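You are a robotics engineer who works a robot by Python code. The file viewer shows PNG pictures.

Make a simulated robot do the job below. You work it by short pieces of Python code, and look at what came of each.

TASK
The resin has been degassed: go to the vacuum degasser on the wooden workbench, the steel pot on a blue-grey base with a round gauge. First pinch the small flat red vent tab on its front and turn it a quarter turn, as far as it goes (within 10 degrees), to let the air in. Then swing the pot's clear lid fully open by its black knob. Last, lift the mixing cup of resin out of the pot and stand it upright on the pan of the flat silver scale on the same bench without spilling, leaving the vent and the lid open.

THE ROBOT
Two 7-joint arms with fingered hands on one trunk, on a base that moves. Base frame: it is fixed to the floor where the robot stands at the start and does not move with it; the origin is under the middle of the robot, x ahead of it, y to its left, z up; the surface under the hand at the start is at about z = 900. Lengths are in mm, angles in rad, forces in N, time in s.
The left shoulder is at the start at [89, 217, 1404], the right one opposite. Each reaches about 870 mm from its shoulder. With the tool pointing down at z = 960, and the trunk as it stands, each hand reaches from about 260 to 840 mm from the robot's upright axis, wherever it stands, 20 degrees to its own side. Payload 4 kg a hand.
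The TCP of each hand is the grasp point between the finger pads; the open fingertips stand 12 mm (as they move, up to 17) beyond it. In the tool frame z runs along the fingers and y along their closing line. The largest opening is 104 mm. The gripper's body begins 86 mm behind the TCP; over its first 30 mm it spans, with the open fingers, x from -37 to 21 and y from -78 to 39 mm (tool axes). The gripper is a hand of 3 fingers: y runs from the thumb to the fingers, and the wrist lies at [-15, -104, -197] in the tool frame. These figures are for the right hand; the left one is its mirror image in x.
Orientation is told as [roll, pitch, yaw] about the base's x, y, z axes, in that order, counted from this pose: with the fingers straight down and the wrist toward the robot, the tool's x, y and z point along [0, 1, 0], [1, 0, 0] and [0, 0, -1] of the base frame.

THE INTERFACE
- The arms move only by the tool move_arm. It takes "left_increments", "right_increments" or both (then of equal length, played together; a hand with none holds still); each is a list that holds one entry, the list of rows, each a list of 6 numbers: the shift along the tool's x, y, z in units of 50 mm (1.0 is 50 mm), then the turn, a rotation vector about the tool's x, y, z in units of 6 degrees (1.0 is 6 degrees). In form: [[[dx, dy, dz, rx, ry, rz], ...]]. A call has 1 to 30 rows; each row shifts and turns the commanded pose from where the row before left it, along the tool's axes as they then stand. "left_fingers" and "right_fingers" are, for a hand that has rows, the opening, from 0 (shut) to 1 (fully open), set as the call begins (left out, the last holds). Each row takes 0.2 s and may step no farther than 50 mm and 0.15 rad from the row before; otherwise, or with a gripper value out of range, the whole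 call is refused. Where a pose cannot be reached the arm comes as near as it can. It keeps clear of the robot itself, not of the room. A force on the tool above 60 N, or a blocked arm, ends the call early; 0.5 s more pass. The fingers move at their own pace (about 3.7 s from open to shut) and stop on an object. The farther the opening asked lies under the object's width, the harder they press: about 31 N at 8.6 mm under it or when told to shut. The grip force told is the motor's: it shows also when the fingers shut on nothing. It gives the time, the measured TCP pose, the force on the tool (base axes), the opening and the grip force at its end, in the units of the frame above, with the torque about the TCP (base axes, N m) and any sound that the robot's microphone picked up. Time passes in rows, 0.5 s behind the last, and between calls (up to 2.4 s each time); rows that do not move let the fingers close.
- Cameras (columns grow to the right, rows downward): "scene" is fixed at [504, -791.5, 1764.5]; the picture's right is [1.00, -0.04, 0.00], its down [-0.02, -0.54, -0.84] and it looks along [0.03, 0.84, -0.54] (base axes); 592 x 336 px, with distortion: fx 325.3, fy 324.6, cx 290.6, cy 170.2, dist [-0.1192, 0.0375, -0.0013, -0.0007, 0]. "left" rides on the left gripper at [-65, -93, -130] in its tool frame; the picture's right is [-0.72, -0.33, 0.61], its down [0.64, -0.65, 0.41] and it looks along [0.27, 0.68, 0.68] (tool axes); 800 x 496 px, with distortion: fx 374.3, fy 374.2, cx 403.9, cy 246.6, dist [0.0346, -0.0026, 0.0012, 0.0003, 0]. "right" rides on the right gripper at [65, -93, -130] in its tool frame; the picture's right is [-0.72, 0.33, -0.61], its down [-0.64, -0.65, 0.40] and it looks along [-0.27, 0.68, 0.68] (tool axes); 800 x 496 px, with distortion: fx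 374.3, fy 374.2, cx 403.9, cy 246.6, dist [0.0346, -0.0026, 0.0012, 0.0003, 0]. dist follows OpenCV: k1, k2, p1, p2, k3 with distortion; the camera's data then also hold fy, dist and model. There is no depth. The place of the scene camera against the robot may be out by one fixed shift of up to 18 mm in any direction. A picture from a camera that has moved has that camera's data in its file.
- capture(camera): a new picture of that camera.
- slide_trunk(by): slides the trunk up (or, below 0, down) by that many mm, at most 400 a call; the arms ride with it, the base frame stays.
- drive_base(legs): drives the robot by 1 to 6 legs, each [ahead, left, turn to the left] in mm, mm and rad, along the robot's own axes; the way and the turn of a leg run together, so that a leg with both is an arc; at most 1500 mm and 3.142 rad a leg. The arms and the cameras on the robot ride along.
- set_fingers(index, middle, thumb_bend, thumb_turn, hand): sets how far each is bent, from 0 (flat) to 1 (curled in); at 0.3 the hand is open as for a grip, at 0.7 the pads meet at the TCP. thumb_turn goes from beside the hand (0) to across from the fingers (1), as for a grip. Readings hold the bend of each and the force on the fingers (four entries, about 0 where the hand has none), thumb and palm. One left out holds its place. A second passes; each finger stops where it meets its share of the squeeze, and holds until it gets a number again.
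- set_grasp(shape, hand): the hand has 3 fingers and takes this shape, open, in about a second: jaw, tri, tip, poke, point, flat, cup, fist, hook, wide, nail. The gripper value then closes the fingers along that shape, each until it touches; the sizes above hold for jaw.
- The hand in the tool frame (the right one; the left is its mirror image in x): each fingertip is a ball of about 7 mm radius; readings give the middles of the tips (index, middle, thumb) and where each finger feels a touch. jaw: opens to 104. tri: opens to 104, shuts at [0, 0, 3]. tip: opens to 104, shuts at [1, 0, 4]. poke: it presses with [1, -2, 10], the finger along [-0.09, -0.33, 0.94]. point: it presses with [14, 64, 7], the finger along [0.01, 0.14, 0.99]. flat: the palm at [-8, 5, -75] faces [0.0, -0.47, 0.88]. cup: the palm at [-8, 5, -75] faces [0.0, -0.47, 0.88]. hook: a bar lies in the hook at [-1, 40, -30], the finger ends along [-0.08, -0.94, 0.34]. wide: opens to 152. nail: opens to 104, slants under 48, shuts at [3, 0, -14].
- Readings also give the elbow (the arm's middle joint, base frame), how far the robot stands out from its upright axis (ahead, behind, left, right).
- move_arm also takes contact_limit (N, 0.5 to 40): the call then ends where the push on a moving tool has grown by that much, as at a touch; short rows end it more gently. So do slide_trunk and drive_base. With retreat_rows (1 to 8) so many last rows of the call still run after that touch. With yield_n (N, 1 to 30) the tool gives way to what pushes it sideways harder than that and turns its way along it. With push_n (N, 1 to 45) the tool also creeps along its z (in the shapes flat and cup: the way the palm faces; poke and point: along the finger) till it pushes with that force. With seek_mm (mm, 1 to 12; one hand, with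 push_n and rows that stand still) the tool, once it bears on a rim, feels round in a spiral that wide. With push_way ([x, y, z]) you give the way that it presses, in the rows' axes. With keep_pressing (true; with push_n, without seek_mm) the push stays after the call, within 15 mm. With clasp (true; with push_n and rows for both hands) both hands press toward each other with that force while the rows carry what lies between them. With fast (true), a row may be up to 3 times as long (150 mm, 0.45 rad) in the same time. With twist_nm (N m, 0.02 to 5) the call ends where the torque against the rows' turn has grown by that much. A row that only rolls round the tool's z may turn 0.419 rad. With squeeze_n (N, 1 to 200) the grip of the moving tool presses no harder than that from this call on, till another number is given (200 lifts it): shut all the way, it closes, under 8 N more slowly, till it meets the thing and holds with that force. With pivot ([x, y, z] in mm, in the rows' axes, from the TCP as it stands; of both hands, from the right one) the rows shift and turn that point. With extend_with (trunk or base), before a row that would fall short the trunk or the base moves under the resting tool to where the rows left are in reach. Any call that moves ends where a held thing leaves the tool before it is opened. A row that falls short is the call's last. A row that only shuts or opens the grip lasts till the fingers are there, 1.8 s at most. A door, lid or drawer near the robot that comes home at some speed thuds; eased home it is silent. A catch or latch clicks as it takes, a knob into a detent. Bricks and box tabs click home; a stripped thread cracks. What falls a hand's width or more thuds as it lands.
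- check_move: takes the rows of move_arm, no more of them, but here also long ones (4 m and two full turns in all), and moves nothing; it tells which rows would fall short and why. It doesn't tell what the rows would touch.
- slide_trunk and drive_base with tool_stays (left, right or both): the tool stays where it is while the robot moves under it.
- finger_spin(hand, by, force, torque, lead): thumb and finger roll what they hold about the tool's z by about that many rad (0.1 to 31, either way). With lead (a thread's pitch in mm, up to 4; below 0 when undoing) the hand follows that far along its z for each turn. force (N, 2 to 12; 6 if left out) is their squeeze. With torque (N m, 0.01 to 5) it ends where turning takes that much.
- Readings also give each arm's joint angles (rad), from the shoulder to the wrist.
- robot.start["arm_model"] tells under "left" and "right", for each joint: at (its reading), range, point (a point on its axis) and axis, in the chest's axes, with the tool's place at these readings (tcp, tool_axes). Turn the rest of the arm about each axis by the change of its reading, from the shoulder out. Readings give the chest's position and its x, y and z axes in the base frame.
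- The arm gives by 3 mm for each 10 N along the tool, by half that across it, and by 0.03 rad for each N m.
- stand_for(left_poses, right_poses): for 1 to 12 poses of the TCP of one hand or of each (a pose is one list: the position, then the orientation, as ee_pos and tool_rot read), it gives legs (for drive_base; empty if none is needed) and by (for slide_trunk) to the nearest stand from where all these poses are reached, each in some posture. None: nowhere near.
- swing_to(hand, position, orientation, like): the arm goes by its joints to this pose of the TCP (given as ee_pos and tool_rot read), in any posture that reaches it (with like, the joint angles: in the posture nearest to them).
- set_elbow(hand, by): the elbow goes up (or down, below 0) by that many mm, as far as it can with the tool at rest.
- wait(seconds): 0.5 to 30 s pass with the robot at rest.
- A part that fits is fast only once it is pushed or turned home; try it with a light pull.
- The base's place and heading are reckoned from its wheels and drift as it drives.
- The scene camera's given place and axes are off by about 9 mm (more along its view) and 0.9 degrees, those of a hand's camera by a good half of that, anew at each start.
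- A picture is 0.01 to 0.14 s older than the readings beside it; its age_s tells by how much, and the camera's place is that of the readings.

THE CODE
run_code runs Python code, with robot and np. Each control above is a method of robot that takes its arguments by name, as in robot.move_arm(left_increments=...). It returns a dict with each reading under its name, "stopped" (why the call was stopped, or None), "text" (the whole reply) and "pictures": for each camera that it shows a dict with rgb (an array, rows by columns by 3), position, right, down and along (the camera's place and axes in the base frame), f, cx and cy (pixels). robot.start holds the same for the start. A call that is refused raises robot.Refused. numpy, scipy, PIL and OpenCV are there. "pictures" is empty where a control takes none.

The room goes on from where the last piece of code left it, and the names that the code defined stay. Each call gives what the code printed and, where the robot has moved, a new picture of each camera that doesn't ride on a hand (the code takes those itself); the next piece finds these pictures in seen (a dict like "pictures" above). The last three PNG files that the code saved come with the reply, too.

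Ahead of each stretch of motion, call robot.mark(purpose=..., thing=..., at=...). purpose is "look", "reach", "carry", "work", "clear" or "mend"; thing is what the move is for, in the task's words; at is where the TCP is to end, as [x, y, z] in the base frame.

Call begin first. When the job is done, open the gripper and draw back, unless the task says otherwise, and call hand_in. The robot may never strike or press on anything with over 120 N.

Request:
begin()

```text
The code runs in /workdir/runs/start0.
time: 0.0
left_ee_pos: [603.4, 99.4, 1494.7]
left_tool_rot: [0.004, 0.004, -0.001]
left_contact_force: [-0.1, 0.2, -0.4]
left_torque: [0.03, 0.0, -0.01]
left_finger_gap: 103.7
left_gripper_force: 0.0
left_shape: jaw
left_bend: [0.3, 0.3, 0.3, 0.97]
left_finger forces: [0.1, 0.1, 0.1, 0.1, 0.0, 0.1]
left_fingertips: [[-6.0, 58.1, 3.1], [10.6, 58.1, 3.6], [0.2, -59.0, 1.7]]
left_joint angles: [1.957, 0.988, -1.18, 1.496, 1.508, -1.593, 0.946]
left_elbow: [331.7, 358.4, 1564.2]
right_ee_pos: [416.1, -296.6, 1565.4]
right_tool_rot: [0.002, -0.001, -0.002]
right_contact_force: [0.2, 0.2, -0.8]
right_torque: [0.01, 0.0, -0.02]
right_finger_gap: 103.5
right_gripper_force: 0.1
right_shape: jaw
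right_bend: [0.3, 0.3, 0.3, 0.97]
right_finger forces: [0.1, 0.0, 0.0, 0.1, 0.0, 0.0]
right_fingertips: [[5.8, 58.2, 2.9], [-10.8, 59.3, 4.1], [0.2, -59.5, 1.5]]
right_joint angles: [1.712, 1.583, -0.59, 1.843, -1.365, 1.939, -2.377]
right_elbow: [192.4, -493.0, 1522.9]
trunk travel left (down, up): [-792.0, 148.0]
robot x, y, heading: [-4.3, 2.7, -0.004]
stands out: [680.0, 305.0, 426.0, 568.0]
chest position: [2.5, -0.5, 1374.2]
chest axes: [[1.0, 0.0, -0.0024], [0.0, 1.0, 0.0009], [0.0024, -0.0009, 1.0]]
at 0 s; pictures: scene
```

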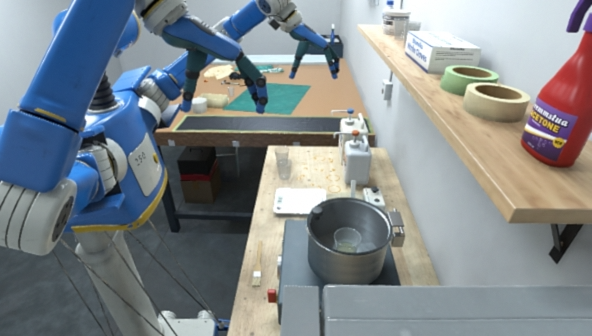

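```python
import numpy as np, cv2
from PIL import Image
print(robot.start.keys())
print(robot.start['arm_model'])
def save(p,name,s=1,crop=None):
    im=Image.fromarray(p['rgb'])
    if crop: im=im.crop(crop)
    if s!=1: im=im.resize((int(im.width*s),int(im.height*s)),Image.BICUBIC)
    im.save(name)
P={}
for c in ['scene','left','right']:
    r=robot.capture(camera=c)
    P[c]=r['pictures'][c]
    print({k:v for k,v in P[c].items() if k!='rgb'})
save(P['scene'],'scene.png',2.5); save(P['left'],'left.png',1.5); save(P['right'],'right.png',1.5)
```

```text
dict_keys(['stopped', 'text', 'time', 'left_ee_pos', 'left_tool_rot', 'left_contact_force', 'left_torque', 'left_finger_gap', 'left_gripper_force', 'left_shape', 'left_bend', 'left_finger forces', 'left_fingertips', 'left_joint angles', 'left_elbow', 'right_ee_pos', 'right_tool_rot', 'right_contact_force', 'right_torque', 'right_finger_gap', 'right_gripper_force', 'right_shape', 'right_bend', 'right_finger forces', 'right_fingertips', 'right_joint angles', 'right_elbow', 'trunk travel left (down, up)', 'robot x, y, heading', 'stands out', 'chest position', 'chest axes', 'pictures', 'arm_model'])
{'left': {'at': [1.95686, 0.98768, -1.18037, 1.49627, 1.50866, -1.59349, 0.94632], 'range': [[-1.15192, 2.96706], [-0.40143, 2.56563], [-2.56563, 2.56563], [0.03491, 2.51327], [-2.86234, 2.86234], [-2.00713, 2.00713], [-3.00197, 3.00197]], 'point': [[66.7, 156.2, 0.9], [85.8, 217.8, 28.1], [154.4, 267.8, 72.9], [326.5, 358.9, 187.6], [393.3, 293.4, 239.0], [491.6, 117.0, 320.0], [524.8, 116.9, 276.2]], 'axis': [[0.0007, -0.9556, -0.2947], [-0.3787, -0.273, 0.8843], [-0.7147, -0.5209, -0.4668], [0.574, -0.0554, -0.817], [-0.4518, 0.8107, -0.3724], [-0.646, -0.5851, -0.4902], [-0.6048, 0.0006, 0.7964]], 'slides': [False, False,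 False, False, False, False, False], 'tcp': [596.8, 101.7, 123.2], 'tool_axes': [[0.0, 1.0, -0.0008], [1.0, 0.0, 0.0038], [0.0038, -0.0008, -1.0]]}, 'right': {'at': [1.7113, 1.58232, -0.58992, 1.84394, -1.36485, 1.93906, -2.37731], 'range': [[-1.15192, 2.96706], [-0.40143, 2.56563], [-2.56563, 2.56563], [0.03491, 2.51327], [-2.86234, 2.86234], [-2.00713, 2.00713], [-3.00197, 3.00197]], 'point': [[66.7, -153.8, 1.2], [87.2, -216.8, 23.8], [114.1, -303.6, 54.8], [189.3, -493.5, 151.4], [233.4, -450.2, 238.4], [302.8, -309.7, 389.4], [336.1, -309.8, 345.7]], 'axis': [[-0.0007, -0.9551, 0.2963], [0.1423, -0.2934, -0.9453], [0.2809, -0.9038, 0.3228], [-0.8679, -0.0956, 0.4875], [0.3188, 0.6454, 0.6941], [-0.5504, 0.7223, -0.4188], [0.6051, -0.0004, -0.7962]], 'slides': [False, False, False, False, False, False, False], 'tcp': [408.0, -294.7, 192.6], 'tool_axes': [[0.0007, 1.0, 0.0], [1.0, -0.0007, 0.0041], [0.0041, 0.0, -1.0]]}}
{'position': array([ 504. , -791.5, 1764.5]), 'right': array([ 0.9993, -0.038 ,  0.    ]), 'down': array([-0.0206, -0.5424, -0.8399]), 'along': array([ 0.0319,  0.8393, -0.5428]), 'f': 325.3, 'cx': 290.6, 'cy': 170.2, 'fy': 324.6, 'dist': array([-0.1192,  0.0375, -0.0013, -0.0007,  0.    ]), 'model': 'radial', 'age_s': 0.05}
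{'position': array([ 511. ,   35.4, 1623.7]), 'right': array([-0.3247, -0.7184, -0.6151]), 'down': array([-0.6527,  0.641 , -0.4041]), 'along': array([ 0.6846,  0.2703, -0.677 ]), 'f': 374.3, 'cx': 403.9, 'cy': 246.6, 'fy': 374.2, 'dist': array([ 0.0346, -0.0026,  0.0012,  0.0003,  0.    ]), 'model': 'radial', 'age_s': 0.046}
{'position': array([ 320.9, -232.7, 1693.2]), 'right': array([ 0.3254, -0.7196,  0.6134]), 'down': array([-0.6528, -0.6402, -0.4049]), 'along': array([ 0.6841, -0.2687, -0.6781]), 'f': 374.3, 'cx': 403.9, 'cy': 246.6, 'fy': 374.2, 'dist': array([ 0.0346, -0.0026,  0.0012,  0.0003,  0.    ]), 'model': 'radial', 'age_s': 0.045}
at 0 s; pictures: scene.png, left.png, right.png
```

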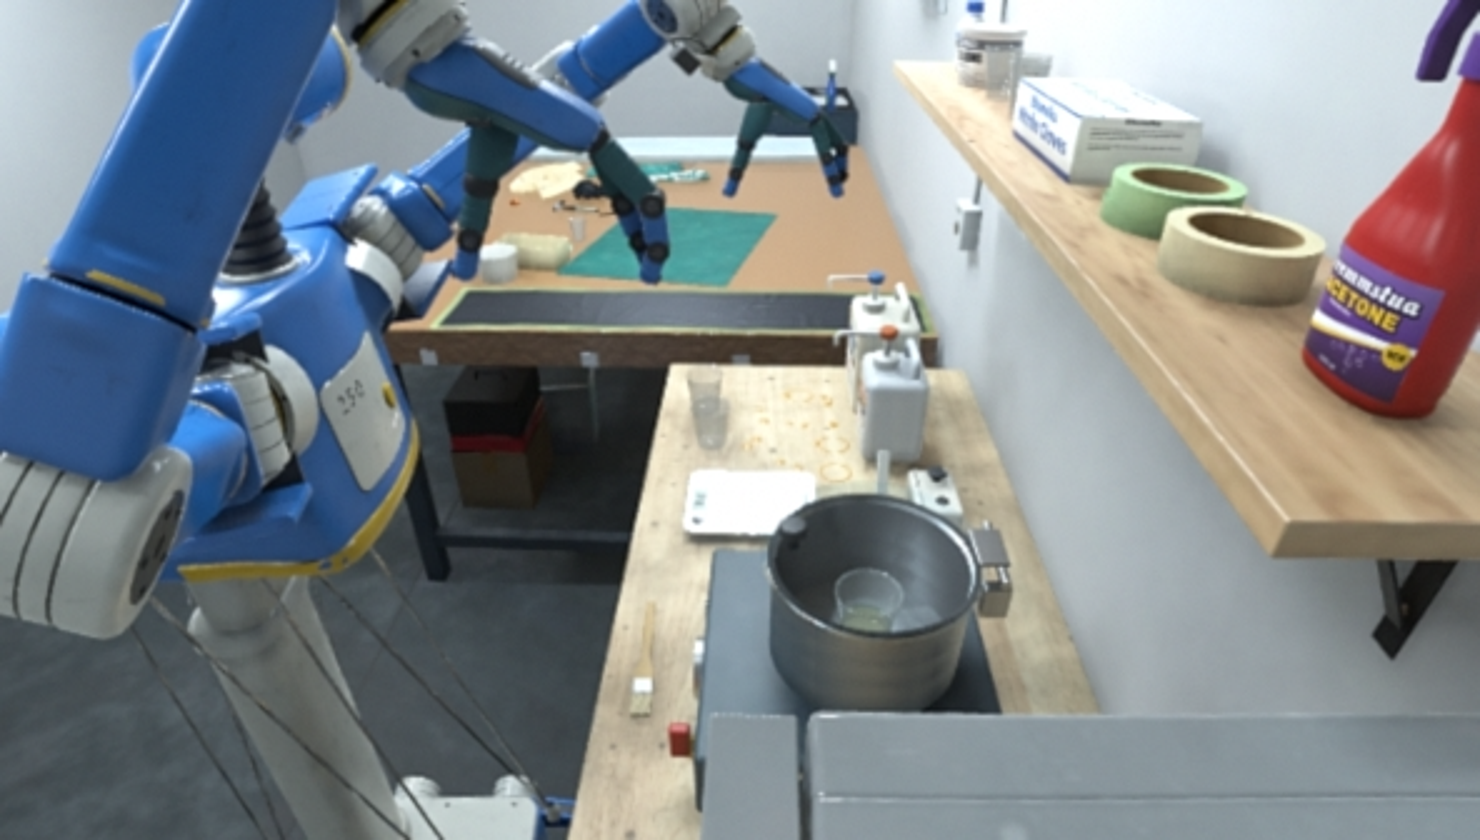

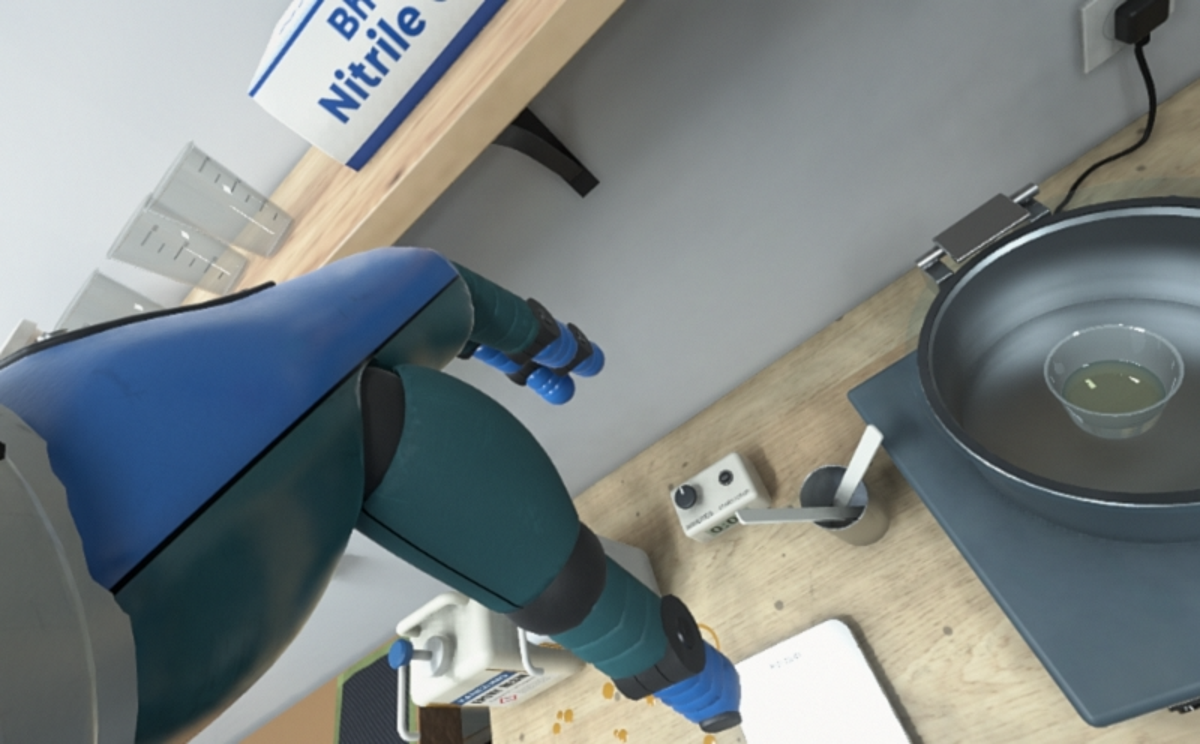

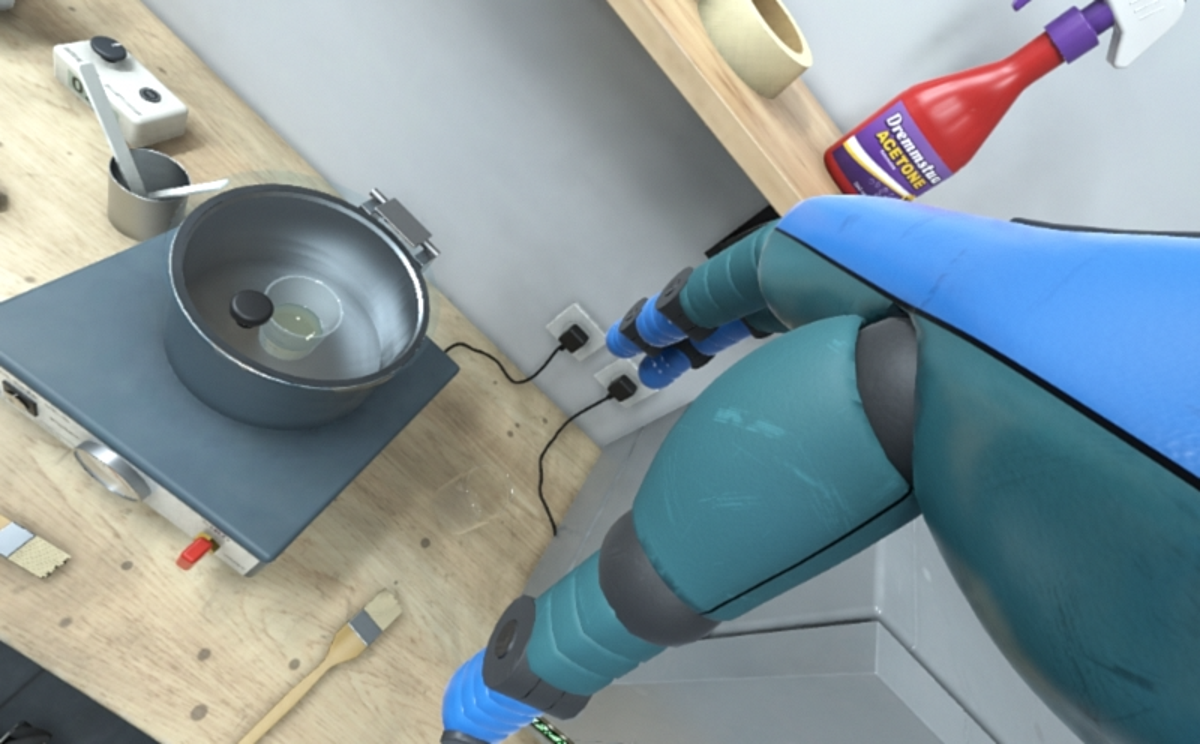

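```python
from PIL import ImageDraw
from scipy.spatial.transform import Rotation as Rot
def K(p): return np.array([[p['f'],0,p['cx']],[0,p.get('fy',p['f']),p['cy']],[0,0,1.]])
def Rc(p):
    R=np.stack([p['right'],p['down'],p['along']],1); U,S,Vt=np.linalg.svd(R); return U@Vt
def ray(p,uv):
    n=cv2.undistortPointsIter(np.array([[uv]],float),K(p),np.array(p['dist'],float),None,None,(3,100,1e-9))[0,0]
    d=Rc(p)@np.array([n[0],n[1],1]); return np.array(p['position'],float),d/np.linalg.norm(d)
def proj(p,X):
    X=np.atleast_2d(np.array(X,float)); Xc=(X-p['position'])@Rc(p)
    return cv2.projectPoints(Xc,np.zeros(3),np.zeros(3),K(p),np.array(p['dist'],float))[0][:,0]
def tri(*obs):
    A=np.zeros((3,3));b=np.zeros(3);rs=[]
    for p,uv in obs:
        o,d=ray(p,uv);M=np.eye(3)-np.outer(d,d);A+=M;b+=M@o;rs.append((o,M))
    X=np.linalg.solve(A,b); return X.round(1),[round(float(np.linalg.norm(M@(X-o))),1) for o,M in rs]
def onp(p,uv,v,ax=2):
    o,d=ray(p,uv); return (o+d*(v-o[ax])/d[ax]).round(1)
def zoom(p,name,crop,s,step=10,pts=None):
    x0,y0,x1,y1=crop
    im=Image.fromarray(p['rgb']).crop(crop).resize((int((x1-x0)*s),int((y1-y0)*s)),Image.BICUBIC)
    d=ImageDraw.Draw(im)
    for x in range((x0//step+1)*step,x1,step):
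        X=(x-x0+.5)*s; d.line([X,0,X,6],fill='yellow'); d.text((X-8,7),str(x),fill='red')
    for y in range((y0//step+1)*step,y1,step):
        Y=(y-y0+.5)*s; d.line([0,Y,6,Y],fill='yellow'); d.text((8,Y-5),str(y),fill='red')
    if pts is not None:
        for u,v in pts:
            X=(u-x0+.5)*s;Y=(v-y0+.5)*s; d.ellipse([X-1.5,Y-1.5,X+1.5,Y+1.5],fill='lime')
    im.save(name)
def avg(c,n=6):
    ps=[robot.capture(camera=c)['pictures'][c] for i in range(n)]
    p=dict(ps[-1]); p['rgb']=np.mean([q['rgb'] for q in ps],0).round().astype(np.uint8); return p
for c in P: P[c]=avg(c)
zoom(P['scene'],'a.png',(240,160,440,336),6)
zoom(P['right'],'b.png',(0,100,320,400),4,20)
zoom(P['left'],'c.png',(440,100,800,496),3,20)
```

```text
at 0 s; pictures: a.png, b.png, c.png
```

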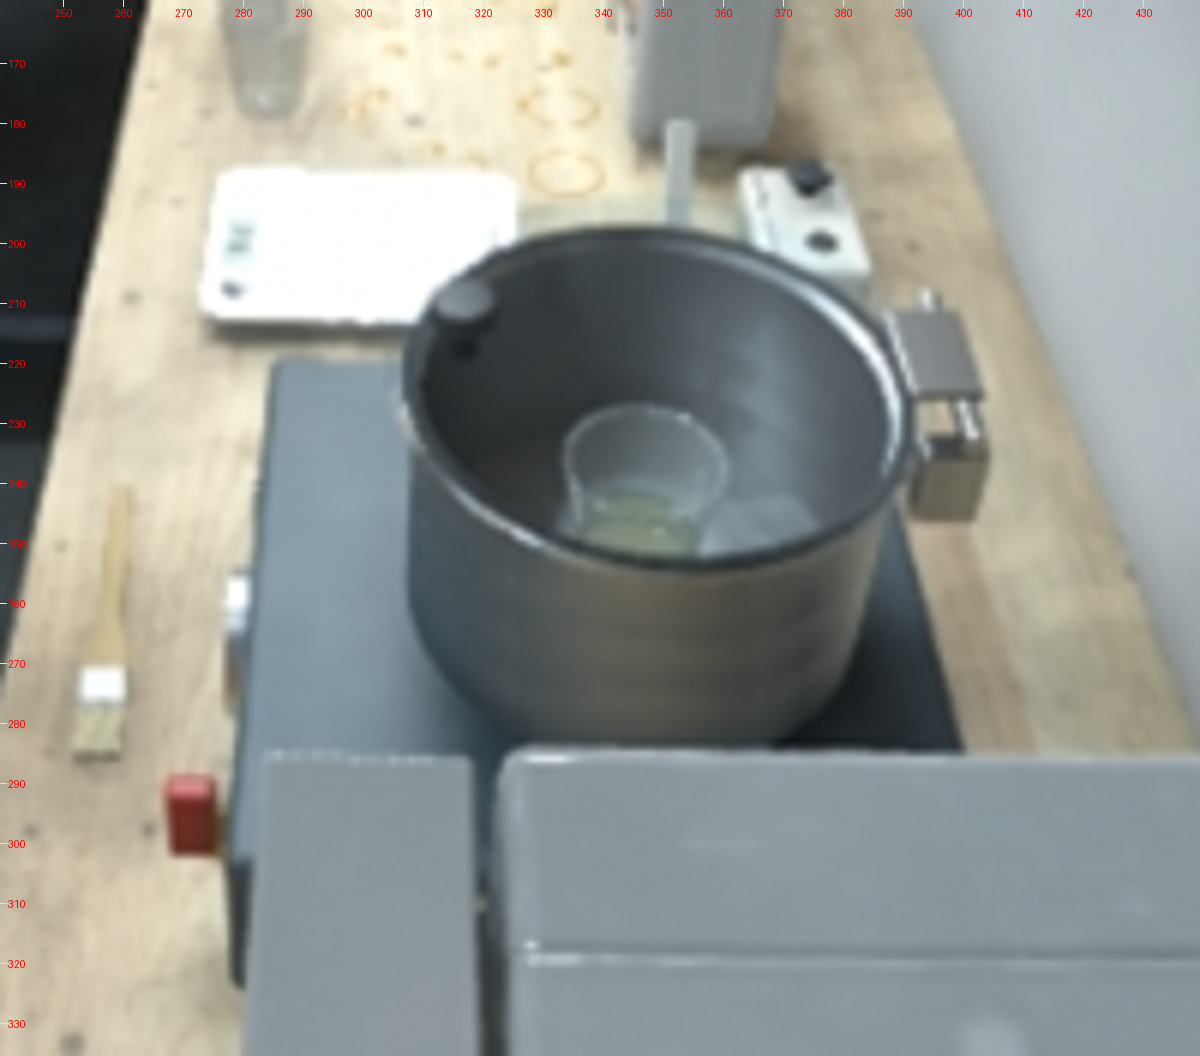

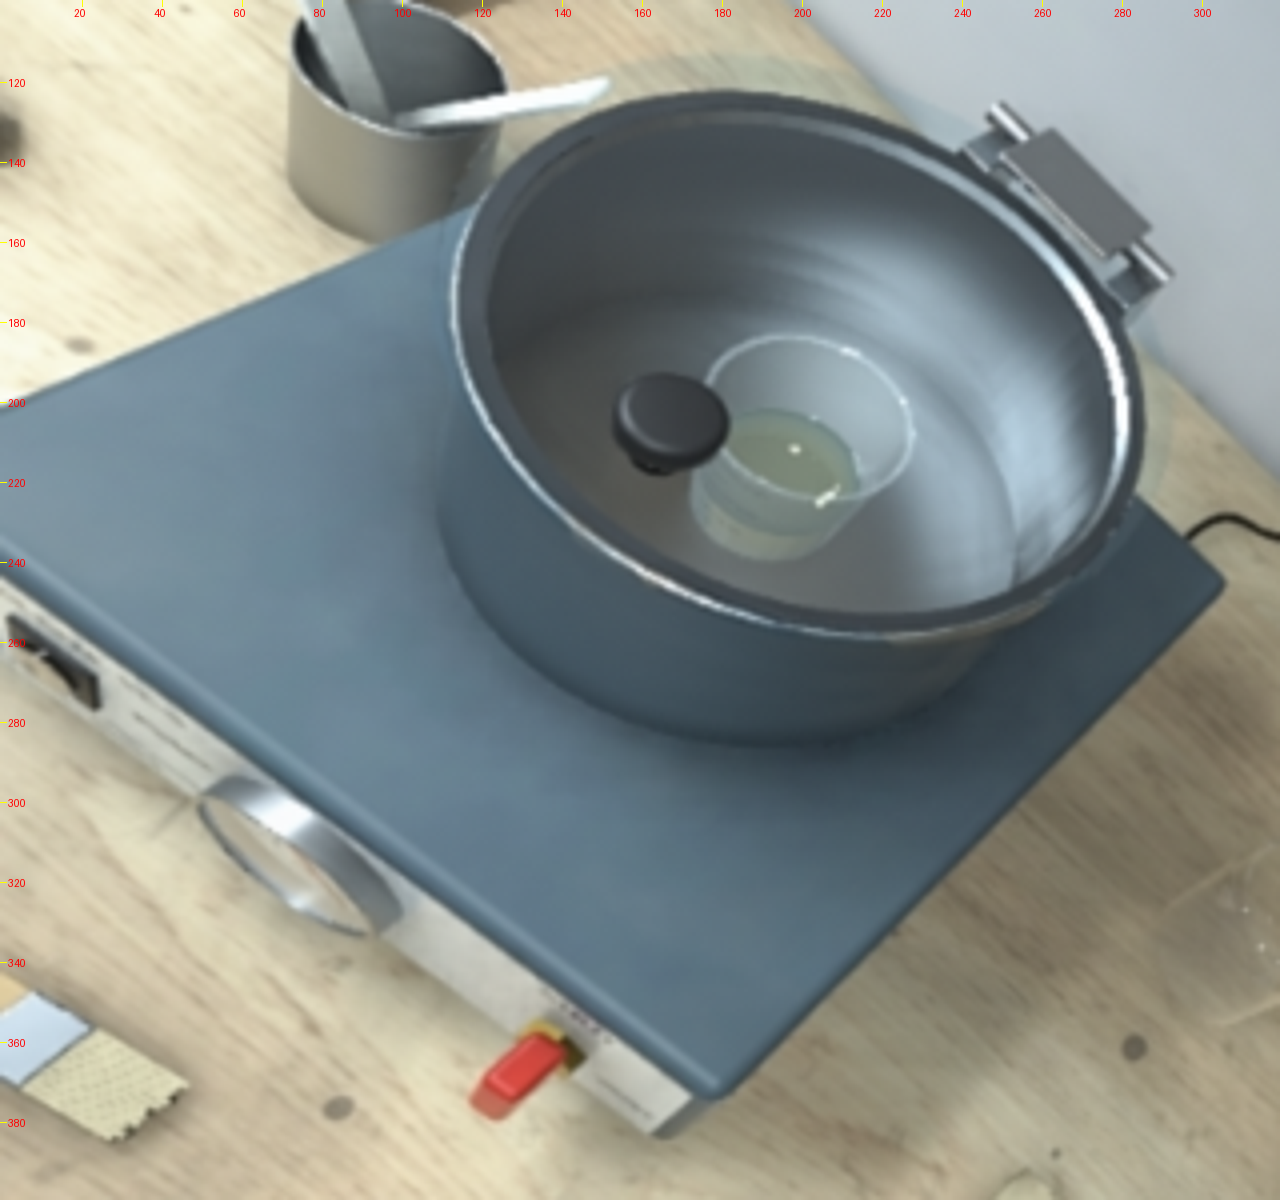

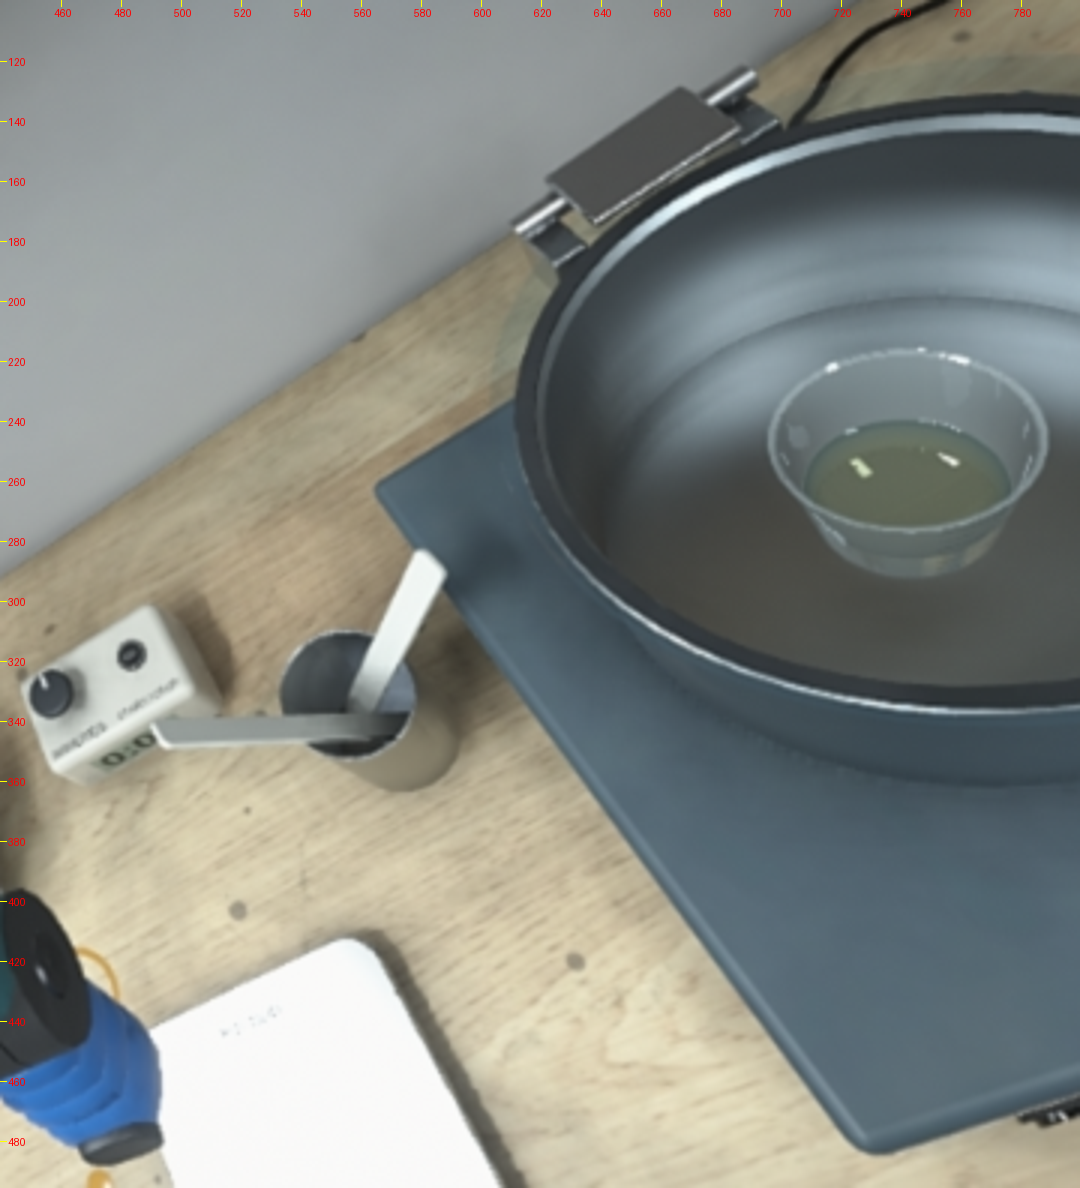

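```python
S=lambda X,Y:(P['scene'],(240+X/6-.5,160+Y/6-.5))
Rr=lambda X,Y:(P['right'],(X/4-.5,100+Y/4-.5))
L=lambda X,Y:(P['left'],(440+X/3-.5,100+Y/3-.5))
S2=lambda X,Y:(P['scene'],(X/2.5-.5,Y/2.5-.5))
R2=lambda X,Y:(P['right'],(X/1.5-.5,Y/1.5-.5))
L2=lambda X,Y:(P['left'],(X/1.5-.5,Y/1.5-.5))
F={
'pinL':[S(925,292),Rr(995,110),L(518,229)],
'pinR':[S(973,440),Rr(1166,281),L(752,75)],
'plateBL':[S(956,311),Rr(1055,128),L(546,178)],
'plateBR':[S(984,395),Rr(1152,227),L(681,87)],
'plateFR':[S(918,397),Rr(1106,258),L(740,125)],
'plateFL':[S(893,312),Rr(1003,159),L(596,221)],
'knob':[S(465,298),Rr(672,413)],
'cuprim':[S(645,463),Rr(808,417),L(908,438)],
'tabtop':[S(191,784),Rr(523,1066)],
'baseFR':[S(230,862),Rr(715,1092)],
'baseFL':[S(274,360),L(868,1148)],
'timerknob':[S(808,172),R2(107,46),L(48,692)],
'timerbtn':[S(821,241),R2(150,94),L(131,654)],
'stick':[S(680,122),R2(85,64),L(158,735)],
'stick2':[Rr(607,87),L(432,560)],
'knot':[S(148,829),Rr(338,1108)],
'knot2':[Rr(79,345),L(575,961)],
'brush':[S(120,762),Rr(188,1086)],
}
for k,v in F.items(): print(k,*tri(*v))
```

```text
pinL [ 823.8  -82.4 1163.8] [7.1, 3.8, 5.2]
pinR [ 816.5 -180.9 1159.9] [7.4, 3.1, 5.7]
plateBL [ 831.9 -104.1 1170. ] [6.4, 2.7, 5.5]
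plateBR [ 826.9 -161.1 1168.6] [6.7, 2.6, 5.6]
plateFR [ 796.6 -158.6 1167.3] [7.1, 3.8, 5.6]
plateFL [ 801.2 -101.2 1167.9] [7.5, 3.8, 5.5]
knob [ 600.7 -105.  1189. ] [2.6, 2.6]
cuprim [ 687.3 -119.1 1096.1] [5.6, 5.4, 4.4]
tabtop [ 467.7 -204.2  971.1] [3.3, 3.3]
baseFR [ 487.2 -263.5  993.4] [2.7, 2.7]
baseFL [ 517.9   59.8 1010.4] [0.3, 0.3]
timerknob [889.1 281.6 973.7] [3.8, 8.4, 6.0]
timerbtn [883.8 221.5 959.3] [4.7, 7.6, 5.7]
stick [ 771.5  198.5 1075.8] [3.5, 5.7, 4.2]
stick2 [ 753.9   33.2 1090.9] [0.3, 0.3]
knot [ 442.1 -161.2  876.1] [2.4, 2.4]
knot2 [620.2 115.1 913.2] [4.8, 4.8]
brush [ 425.8 -117.8  876.5] [2.4, 2.4]
at 0 s; pictures: none, as the robot has not moved
```

```python
R0=np.array([[0,1,0],[1,0,0],[0,0,-1.]]).T
def rpy2R(r): return Rot.from_euler('xyz',r).as_matrix()@R0
def R2rpy(R): return Rot.from_matrix(R@R0.T).as_euler('xyz')
def pose(r,h): return np.array(r[h+'_ee_pos'],float),rpy2R(r[h+'_tool_rot'])
rs=[robot.capture(camera='scene') for i in range(10)]
print(rs[-1]['text'])
st=robot.start
tips={}
for h in ['left','right']:
    t=np.mean([r[h+'_fingertips'] for r in rs],0) if h+'_fingertips' in rs[0] else np.array(st[h+'_fingertips'])
    p,R=pose(st,h); tips[h]=p+t@R.T
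    print(h,t,tips[h],proj(P['scene'],tips[h]),proj(P[h],tips[h]))
zoom(P['scene'],'a.png',(170,50,350,125),8,10,np.vstack([proj(P['scene'],tips[h]) for h in tips]))
zoom(P['right'],'b.png',(280,190,480,496),4,20,proj(P['right'],tips['right']))
zoom(P['left'],'c.png',(320,190,520,496),4,20,proj(P['left'],tips['left']))
```

```text
taken
left [[ -6.   58.1   3.1]
 [ 10.6  58.1   3.6]
 [  0.2 -59.    1.7]] [[ 661.48102274   93.35436393 1491.34365048]
 [ 661.49589022  109.95622456 1490.91005777]
 [ 544.39391157   99.66580459 1493.23682656]] [[335.02037969  79.22225247]
 [334.10053039  77.6096057 ]
 [292.92350965  78.15266751]] [[387.58555971 232.97563588]
 [367.44917477 252.26464429]
 [472.49941016 459.42550855]]
right [[  5.8  58.2   2.9]
 [-10.8  59.3   4.1]
 [  0.2 -59.5   1.5]] [[ 474.31435446 -290.91062886 1562.56980723]
 [ 475.38238979 -307.51036493 1561.33771027]
 [ 356.60205434 -296.27800395 1563.84090376]] [[260.78236168 108.28521919]
 [261.06720096 112.94160332]
 [188.15165963 110.44087054]] [[424.80146196 228.72807848]
 [444.30150225 247.36941637]
 [339.50997256 451.21892776]]
at 0 s; pictures: a.png, b.png, c.png
```

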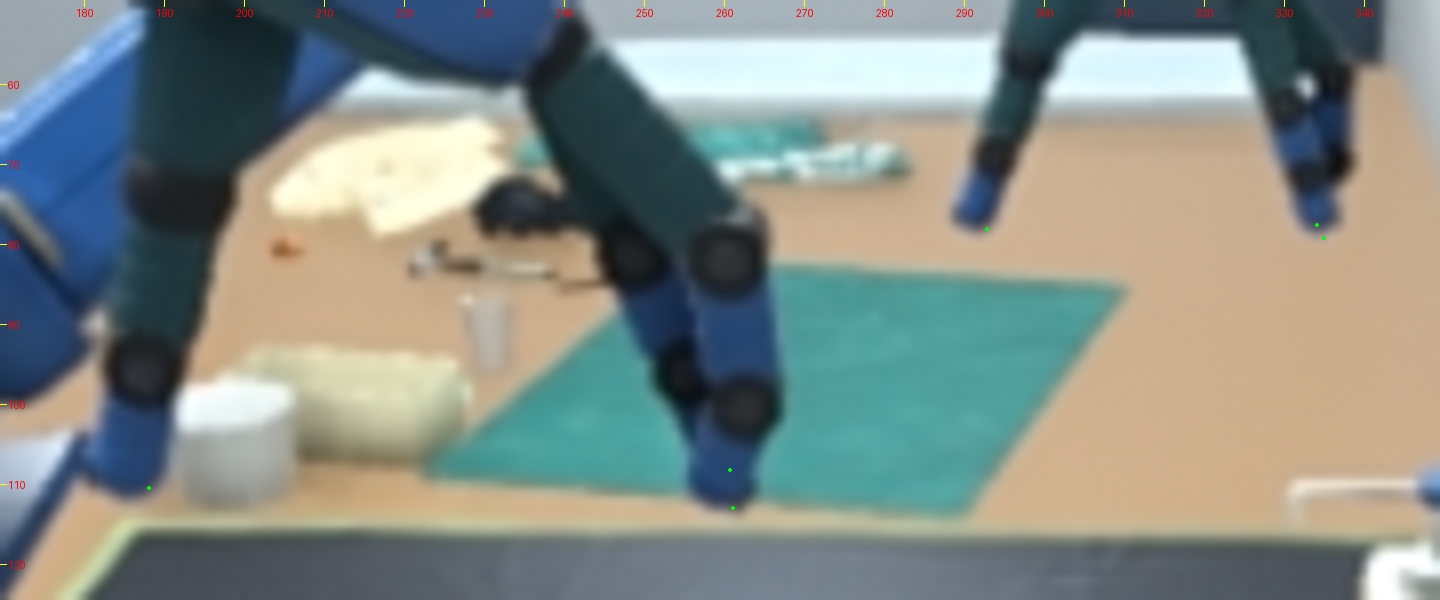

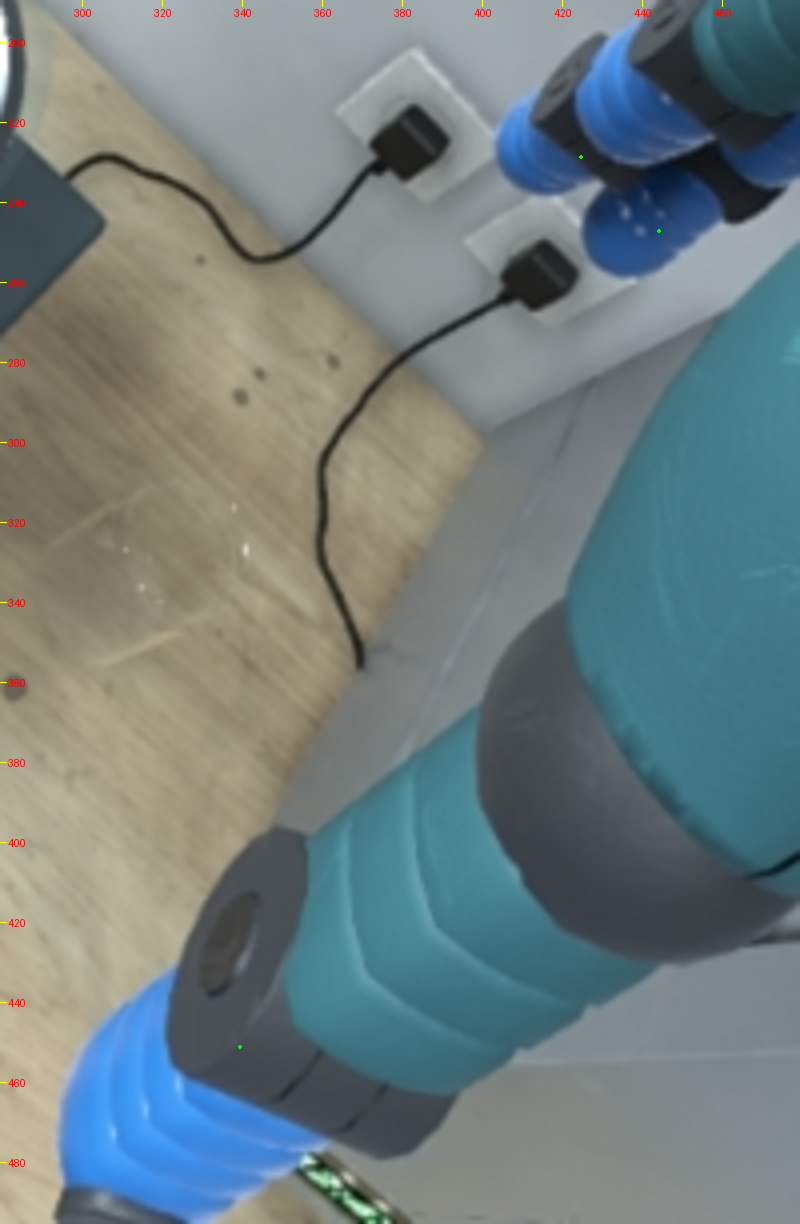

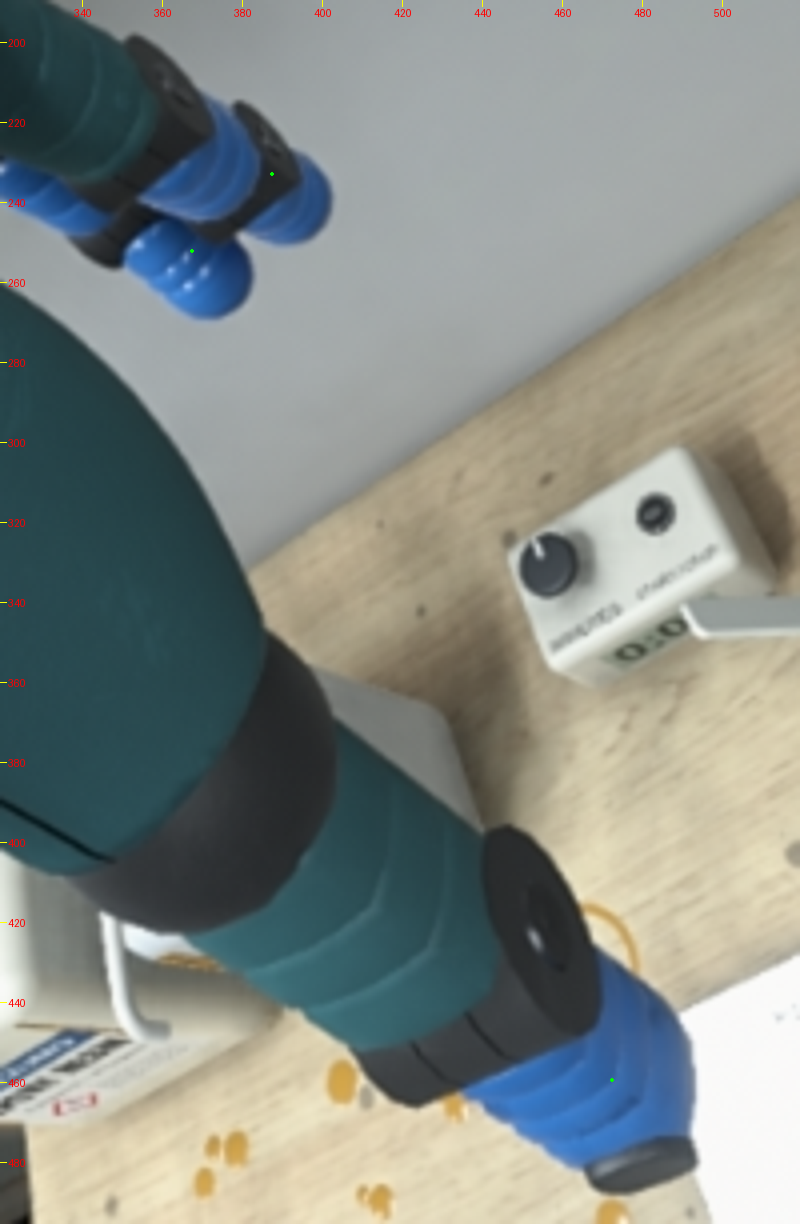

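```python
from scipy.optimize import least_squares
for c in P: P[c]['cam']=c
CAL={c:np.zeros(6) for c in P}
def corr(p,cal=None):
    x=(cal or CAL)[p['cam']]; R=Rc(p); q=dict(p)
    q['position']=np.array(p['position'])+R@x[:3]; R2_=R@Rot.from_rotvec(x[3:]).as_matrix()
    q['right'],q['down'],q['along']=R2_.T; return q
known=[(P['scene'],(259.75,109.3),tips['right'][1],1),(P['scene'],(185.1,107.3),tips['right'][2],1.2),(P['scene'],(291,76),tips['left'][2],.8),(P['scene'],(334.3,76),tips['left'][0],.8),
(P['right'],(415.3,226.3),tips['right'][0],3),(P['right'],(437,247),tips['right'][1],3),(P['right'],(316,468),tips['right'][2],8),
(P['left'],(391.3,239),tips['left'][0],3),(P['left'],(371.5,258),tips['left'][1],3),(P['left'],(472,462),tips['left'][2],8)]
F['knot3']=[S(912,246),R2(0,0)][:1]
F.pop('knot3')
F['baseBR']=[Rr(1222,583)];F['baseBL']=[L(378,490)]
F['plugA']=[(P['right'],(280+411/4-.5,190+143/4-.5)),L2(1142,15)]
groups=[(['knot','knot2','brush'],900,[0,0,4],6),(['baseFR','baseFL','baseBR','baseBL'],None,None,None),(['pinL','pinR'],None,None,None),(['plateBL','plateBR','plateFL','plateFR'],None,None,None)]
X0={}
def BA(verbose=True):
    names=list(F); cams=['scene','left','right']
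    x0=[CAL[c] for c in cams]+[X0[n] if n in X0 else (tri(*F[n])[0] if len(F[n])>1 else onp(*F[n][0],1005)) for n in names]
    x0=np.concatenate(x0)
    def un(x): return {c:x[6*i:6*i+6] for i,c in enumerate(cams)},{n:x[18+3*i:21+3*i] for i,n in enumerate(names)}
    def res(x):
        cal,X=un(x); r=[]; cache={}
        def cc(p):
            if id(p) not in cache: cache[id(p)]=corr(p,cal)
            return cache[id(p)]
        r+=list(cal['scene']/[9,9,12,.011,.011,.011])
        for c in ['left','right']: r+=list(cal[c]/[3.5,3.5,4.5,.007,.007,.007])
        for p,uv,Xk,s in known: r+=list((proj(cc(p),Xk)[0]-uv)/s)
        for n in names:
            for p,uv in F[n]: r+=list((proj(cc(p),X[n])[0]-uv)/(0.6 if p['cam']=='scene' else 1.0))
        for g,z,off,s in groups:
            zs=np.array([X[n][2] for n in g])-(off if off else 0); r+=list((zs-zs.mean())/1.0)
            if z: r.append((zs.mean()-z)/s)
        return np.array(r)
    sol=least_squares(res,x0,loss='soft_l1',x_scale='jac')
    cal,X=un(sol.x); CAL.update(cal); X0.update(X)
    if verbose:
        print(sol.cost); 
        for c in cams: print(c,cal[c][:3].round(1),np.degrees(cal[c][3:]).round(2))
        for n in names: print(n,X[n].round(1),[float(np.linalg.norm(proj(corr(p),X[n])[0]-uv).round(1)) for p,uv in F[n]])
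np.set_printoptions(suppress=True,precision=3,linewidth=150)
BA()
```

```text
11.96098815962248
scene [-2.3  5.9 10.4] [0.11 0.22 0.77]
left [-1.6 -3.7 -6. ] [-0.07 -0.08 -0.52]
right [4.  0.  9.3] [-0.1   0.29 -0.33]
pinL [ 825.3  -89.7 1162.6] [0.4, 0.4, 0.1]
pinR [ 816.  -188.2 1162.2] [0.1, 0.3, 0.2]
plateBL [ 833.  -111.2 1169.3] [0.3, 0.7, 0.2]
plateBR [ 827.2 -168.3 1169.3] [0.3, 0.5, 0.1]
plateFR [ 796.3 -166.3 1169.1] [0.2, 0.5, 0.2]
plateFL [ 801.5 -108.7 1168.9] [0.5, 0.6, 0.4]
knob [ 599.4 -118.  1196.4] [0.2, 0.2]
cuprim [ 687.4 -127.8 1099.7] [0.3, 1.2, 0.4]
tabtop [ 468.2 -216.6  990.8] [0.3, 0.4]
baseFR [ 487.1 -274.1 1012.6] [0.2, 0.3]
baseFL [ 518.3   54.2 1012.6] [0.3, 0.2]
timerknob [892.8 277.6 967.8] [0.3, 0.5, 0.9]
timerbtn [886.5 215.9 955.1] [0.2, 0.4, 0.4]
stick [ 775.1  193.1 1070.9] [0.2, 0.4, 0.5]
stick2 [ 766.5   28.2 1075. ] [1.2, 1.2]
knot [ 443.6 -175.7  899.8] [0.3, 0.2]
knot2 [627.1 109.5 899.7] [0.4, 0.4]
brush [ 427.6 -134.7  903.6] [0.2, 0.2]
baseBR [ 814.4 -304.9 1012.6] [0.0]
baseBL [ 845.4   25.3 1012.6] [0.0]
plugA [ 964.4 -414.6 1064.7] [0.6, 0.3]
at 0 s; pictures: none, as the robot has not moved
```

```python
C={c:corr(P[c]) for c in P}
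def O(o,v,ax=2): return onp(corr(o[0]),o[1],v,ax)
def T(*obs): return tri(*[(corr(p),uv) for p,uv in obs])
def circ(c,r,n=40,ax=None):
    a=np.linspace(0,2*np.pi,n,endpoint=False); return np.array(c)+r*np.stack([np.cos(a),np.sin(a),0*a],1)
def fitcirc(obs,x0):
    rays=[ray(corr(p),uv) for p,uv in obs]
    def res(x): return [np.linalg.norm((o+d*(x[2]-o[2])/d[2])[:2]-x[:2])-x[3] for o,d in rays]
    s=least_squares(res,x0); return s.x.round(1),np.round(s.fun,1)
print('cup',fitcirc([S(565,460),S(727,468),S(640,404),Rr(790,336),Rr(913,432),Rr(825,500),Rr(708,385),Rr(740,468),Rr(870,362),L(771,440),L(1046,440),L(910,350),L(905,530),L(832,367),L(1000,505)],[687,-127,1100,45]))
print('pot outer',fitcirc([S(401,375),S(630,226),S(700,572),S(916,415),Rr(452,300),Rr(730,90),Rr(1145,420),Rr(880,640),Rr(640,578),L(514,420),L(1020,93),L(990,714),L(620,608)],[687,-127,1150,120]))
print('pot inner',fitcirc([Rr(487,305),Rr(740,113),Rr(1128,420),Rr(870,612),L(537,420),L(1020,114),L(990,686)],[687,-127,1150,120]))
print('knob',O(Rr(613,420),1192),O(Rr(730,422),1192))
print('scale',[O(o,920) for o in [S(218,170),S(518,175),S(200,320),L(355,930),L(500,1185),L(150,1030)]])
print('scale corner',T(S(518,322),L(355,930)))
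print('bench front',[O(o,900) for o in [S2(670,366),S2(570,838),R2(0,640),R2(160,743)]])
print('bench back',[O(o,900) for o in [S2(965,372),S2(1098,710),R2(602,447),R2(530,590)]])
print('brush1',[O(o,903) for o in [S(122,485),S(97,762)]],'brush2',[O(o,903) for o in [R2(392,598),R2(245,742)]])
# shelf: front top edge
for z in [1500,1520,1540,1560]:
    print(z,[O(o,z) for o in [S2(895,63),S2(1283,522),R2(640,0),R2(800,185),L2(560,0),L2(330,232)]])
for z in [1300,1400,1450,1500]:
    print('cab',z,[O(o,z) for o in [S2(710,715),S2(812,715),S2(1478,716),R2(878,620),R2(720,635),R2(1000,742)]])
print('tab',[O(o,-213,1) for o in [S(166,776),S(215,776)]],[O(o,-221,1) for o in [S(166,795),S(215,795),S(170,856),S(217,856)]])
print([O(o,991) for o in [Rr(482,1080),Rr(505,1099),Rr(541,1033),Rr(565,1050)]])
```

```text
cup (array([ 688.6, -126.9, 1100.1,   37.6]), array([ 0.8,  0.5,  1.1, -0.8,  0.2,  0.7, -0.5,  0.5, -0.5,  0.5, -0.7, -0. , -0.2, -0.3, -1.1]))
pot outer (array([ 688.7, -126.7, 1149.6,  117.9]), array([-1. , -0.7, -1.3, -0.4, -0.6,  0.6, -0.1,  1. ,  1.6,  0.3,  0.5, -0.8,  0.8]))
pot inner (array([ 690.4, -127.1, 1148.1,  109.2]), array([ 0.4, -0.8,  0.4, -0.8,  0.1,  0.2,  0.5]))
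knob [ 587.5 -108.5 1192. ] [ 611.5 -129.8 1192. ]
scale [array([485.7, 370.1, 920. ]), array([703. , 350.4, 920. ]), array([472. , 201.9, 920. ]), array([686.3, 194.1, 920. ]), array([562. , 201.1, 920. ]), array([698.4, 334.7, 920. ])]
scale corner (array([684.7, 195.3, 913.9]), [3.0, 3.0])
bench front [array([443.5, 795. , 900. ]), array([ 343. , -293.4,  900. ]), array([ 353.2, -147.4,  900. ]), array([ 337.5, -314.1,  900. ])]
bench back [array([1085.8,  727.8,  900. ]), array([1000.4, -163.5,  900. ]), array([ 965.7, -619.3,  900. ]), array([ 662.9, -605.9,  900. ])]
brush1 [array([423.5,  69.5, 903. ]), array([ 415.9, -134.4,  903. ])] brush2 [array([ 549.4, -429.8,  903. ]), array([ 365. , -380.5,  903. ])]
1500 [array([ 929.8,  970.3, 1500. ]), array([ 794.9, -499. , 1500. ]), array([ 893.7, -185.6, 1500. ]), array([ 904. , -412.4, 1500. ]), array([ 922.2,    2.7, 1500. ]), array([ 979.5,  253.2, 1500. ])]
1520 [array([ 896.1,  832. , 1520. ]), array([ 771.8, -521.6, 1520. ]), array([ 834. , -191.2, 1520. ]), array([ 843.2, -394. , 1520. ]), array([ 858.9,    7.3, 1520. ]), array([ 907.4,  219.3, 1520. ])]
1540 [array([ 862.4,  693.7, 1540. ]), array([ 748.8, -544.2, 1540. ]), array([ 774.3, -196.7, 1540. ]), array([ 782.4, -375.6, 1540. ]), array([ 795.6,   11.9, 1540. ]), array([ 835.3,  185.4, 1540. ])]
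1560 [array([ 828.7,  555.3, 1560. ]), array([ 725.7, -566.8, 1560. ]), array([ 714.6, -202.2, 1560. ]), array([ 721.6, -357.2, 1560. ]), array([ 732.3,   16.4, 1560. ]), array([ 763.2,  151.5, 1560. ])]
cab 1300 [array([ 502.7, -438.6, 1300. ]), array([ 571.1, -442.8, 1300. ]), array([1035.8, -488.3, 1300. ]), array([ 717. , -864.9, 1300. ]), array([ 563.7, -615.8, 1300. ]), array([  700.1, -1130.5,  1300. ])]
cab 1400 [array([ 502.6, -515.2, 1400. ]), array([ 555.9, -518.4, 1400. ]), array([ 918.2, -553.8, 1400. ]), array([ 617.3, -703.9, 1400. ]), array([ 503.3, -518.7, 1400. ]), array([ 604.7, -901.3, 1400. ])]
cab 1450 [array([ 502.5, -553.4, 1450. ]), array([ 548.2, -556.2, 1450. ]), array([ 859.4, -586.6, 1450. ]), array([ 567.4, -623.4, 1450. ]), array([ 473.1, -470.2, 1450. ]), array([ 557. , -786.7, 1450. ])]
cab 1500 [array([ 502.4, -591.7, 1500. ]), array([ 540.6, -594. , 1500. ]), array([ 800.6, -619.4, 1500. ]), array([ 517.5, -542.9, 1500. ]), array([ 442.9, -421.7, 1500. ]), array([ 509.2, -672. , 1500. ])]
tab [array([ 457.4, -213. ,  993.2]), array([ 480.1, -213. ,  991.7])] [array([ 457.3, -221. ,  989.7]), array([ 479.9, -221. ,  988.1]), array([ 456.7, -221. ,  942. ]), array([ 479.1, -221. ,  940.4])]
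[array([ 457.8, -210.1,  991. ]), array([ 456.3, -220.3,  991. ]), array([ 479.4, -213.3,  991. ]), array([ 478.7, -223.7,  991. ])]
at 0 s; pictures: none, as the robot has not moved
```

```python
yaw0=-0.0945
ex=np.array([np.cos(yaw0),np.sin(yaw0),0]);ey=np.array([-np.sin(yaw0),np.cos(yaw0),0]);ez=np.array([0,0,1.])
def rect(p,o,u,v,w,h,s,name,gain=1):
    U,V=np.meshgrid(np.arange(int(w*s))/s,np.arange(int(h*s))/s)
    X=np.array(o)+U[...,None]*u+V[...,None]*v
    uv=proj(p,X.reshape(-1,3)).reshape(U.shape+(2,)).astype(np.float32)
    im=cv2.remap(p['rgb'],uv[...,0],uv[...,1],cv2.INTER_CUBIC); Image.fromarray(np.clip(im*float(gain),0,255).astype(np.uint8)).save(name)
rect(C['right'],X0['baseFL']+10*ez-2*ex,-ey,-ez,345,130,3,'a.png')
zoom(P['scene'],'b.png',(0,80,300,336),4,20)
g=dict(P['scene']); g['rgb']=(np.clip((P['scene']['rgb'].astype(float)-200)/55,0,1)**2*255).astype(np.uint8)
zoom(g,'c.png',(265,180,335,222),12,10)
for z in [200,300,400]: print(z,[O(o,z) for o in [S2(570,803),S2(530,800),S2(510,783),S2(420,783)]])
print([O(o,0,1) for o in [S2(418,430),S2(385,330),S2(370,540),S2(350,720),S2(390,830)]])
```

```text
200 [array([204.8, 189.9, 200. ]), array([119.4, 199.5, 200. ]), array([ 70.4, 241.8, 200. ]), array([-126.3,  245.7,  200. ])]
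300 [array([223.9, 127.1, 300. ]), array([144. , 136.1, 300. ]), array([ 98.2, 175.7, 300. ]), array([-85.9, 179.3, 300. ])]
400 [array([243.1,  64.3, 400. ]), array([168.6,  72.7, 400. ]), array([125.9, 109.5, 400. ]), array([-45.4, 112.9, 400. ])]
[array([ 179.9,    0. , 1257.4]), array([ 171.1,    0. , 1385. ]), array([  81.9,    0. , 1095.2]), array([-45.7,   0. , 737.5]), array([-64.5,   0. , 428.4])]
at 0 s; pictures: a.png, b.png, c.png
```

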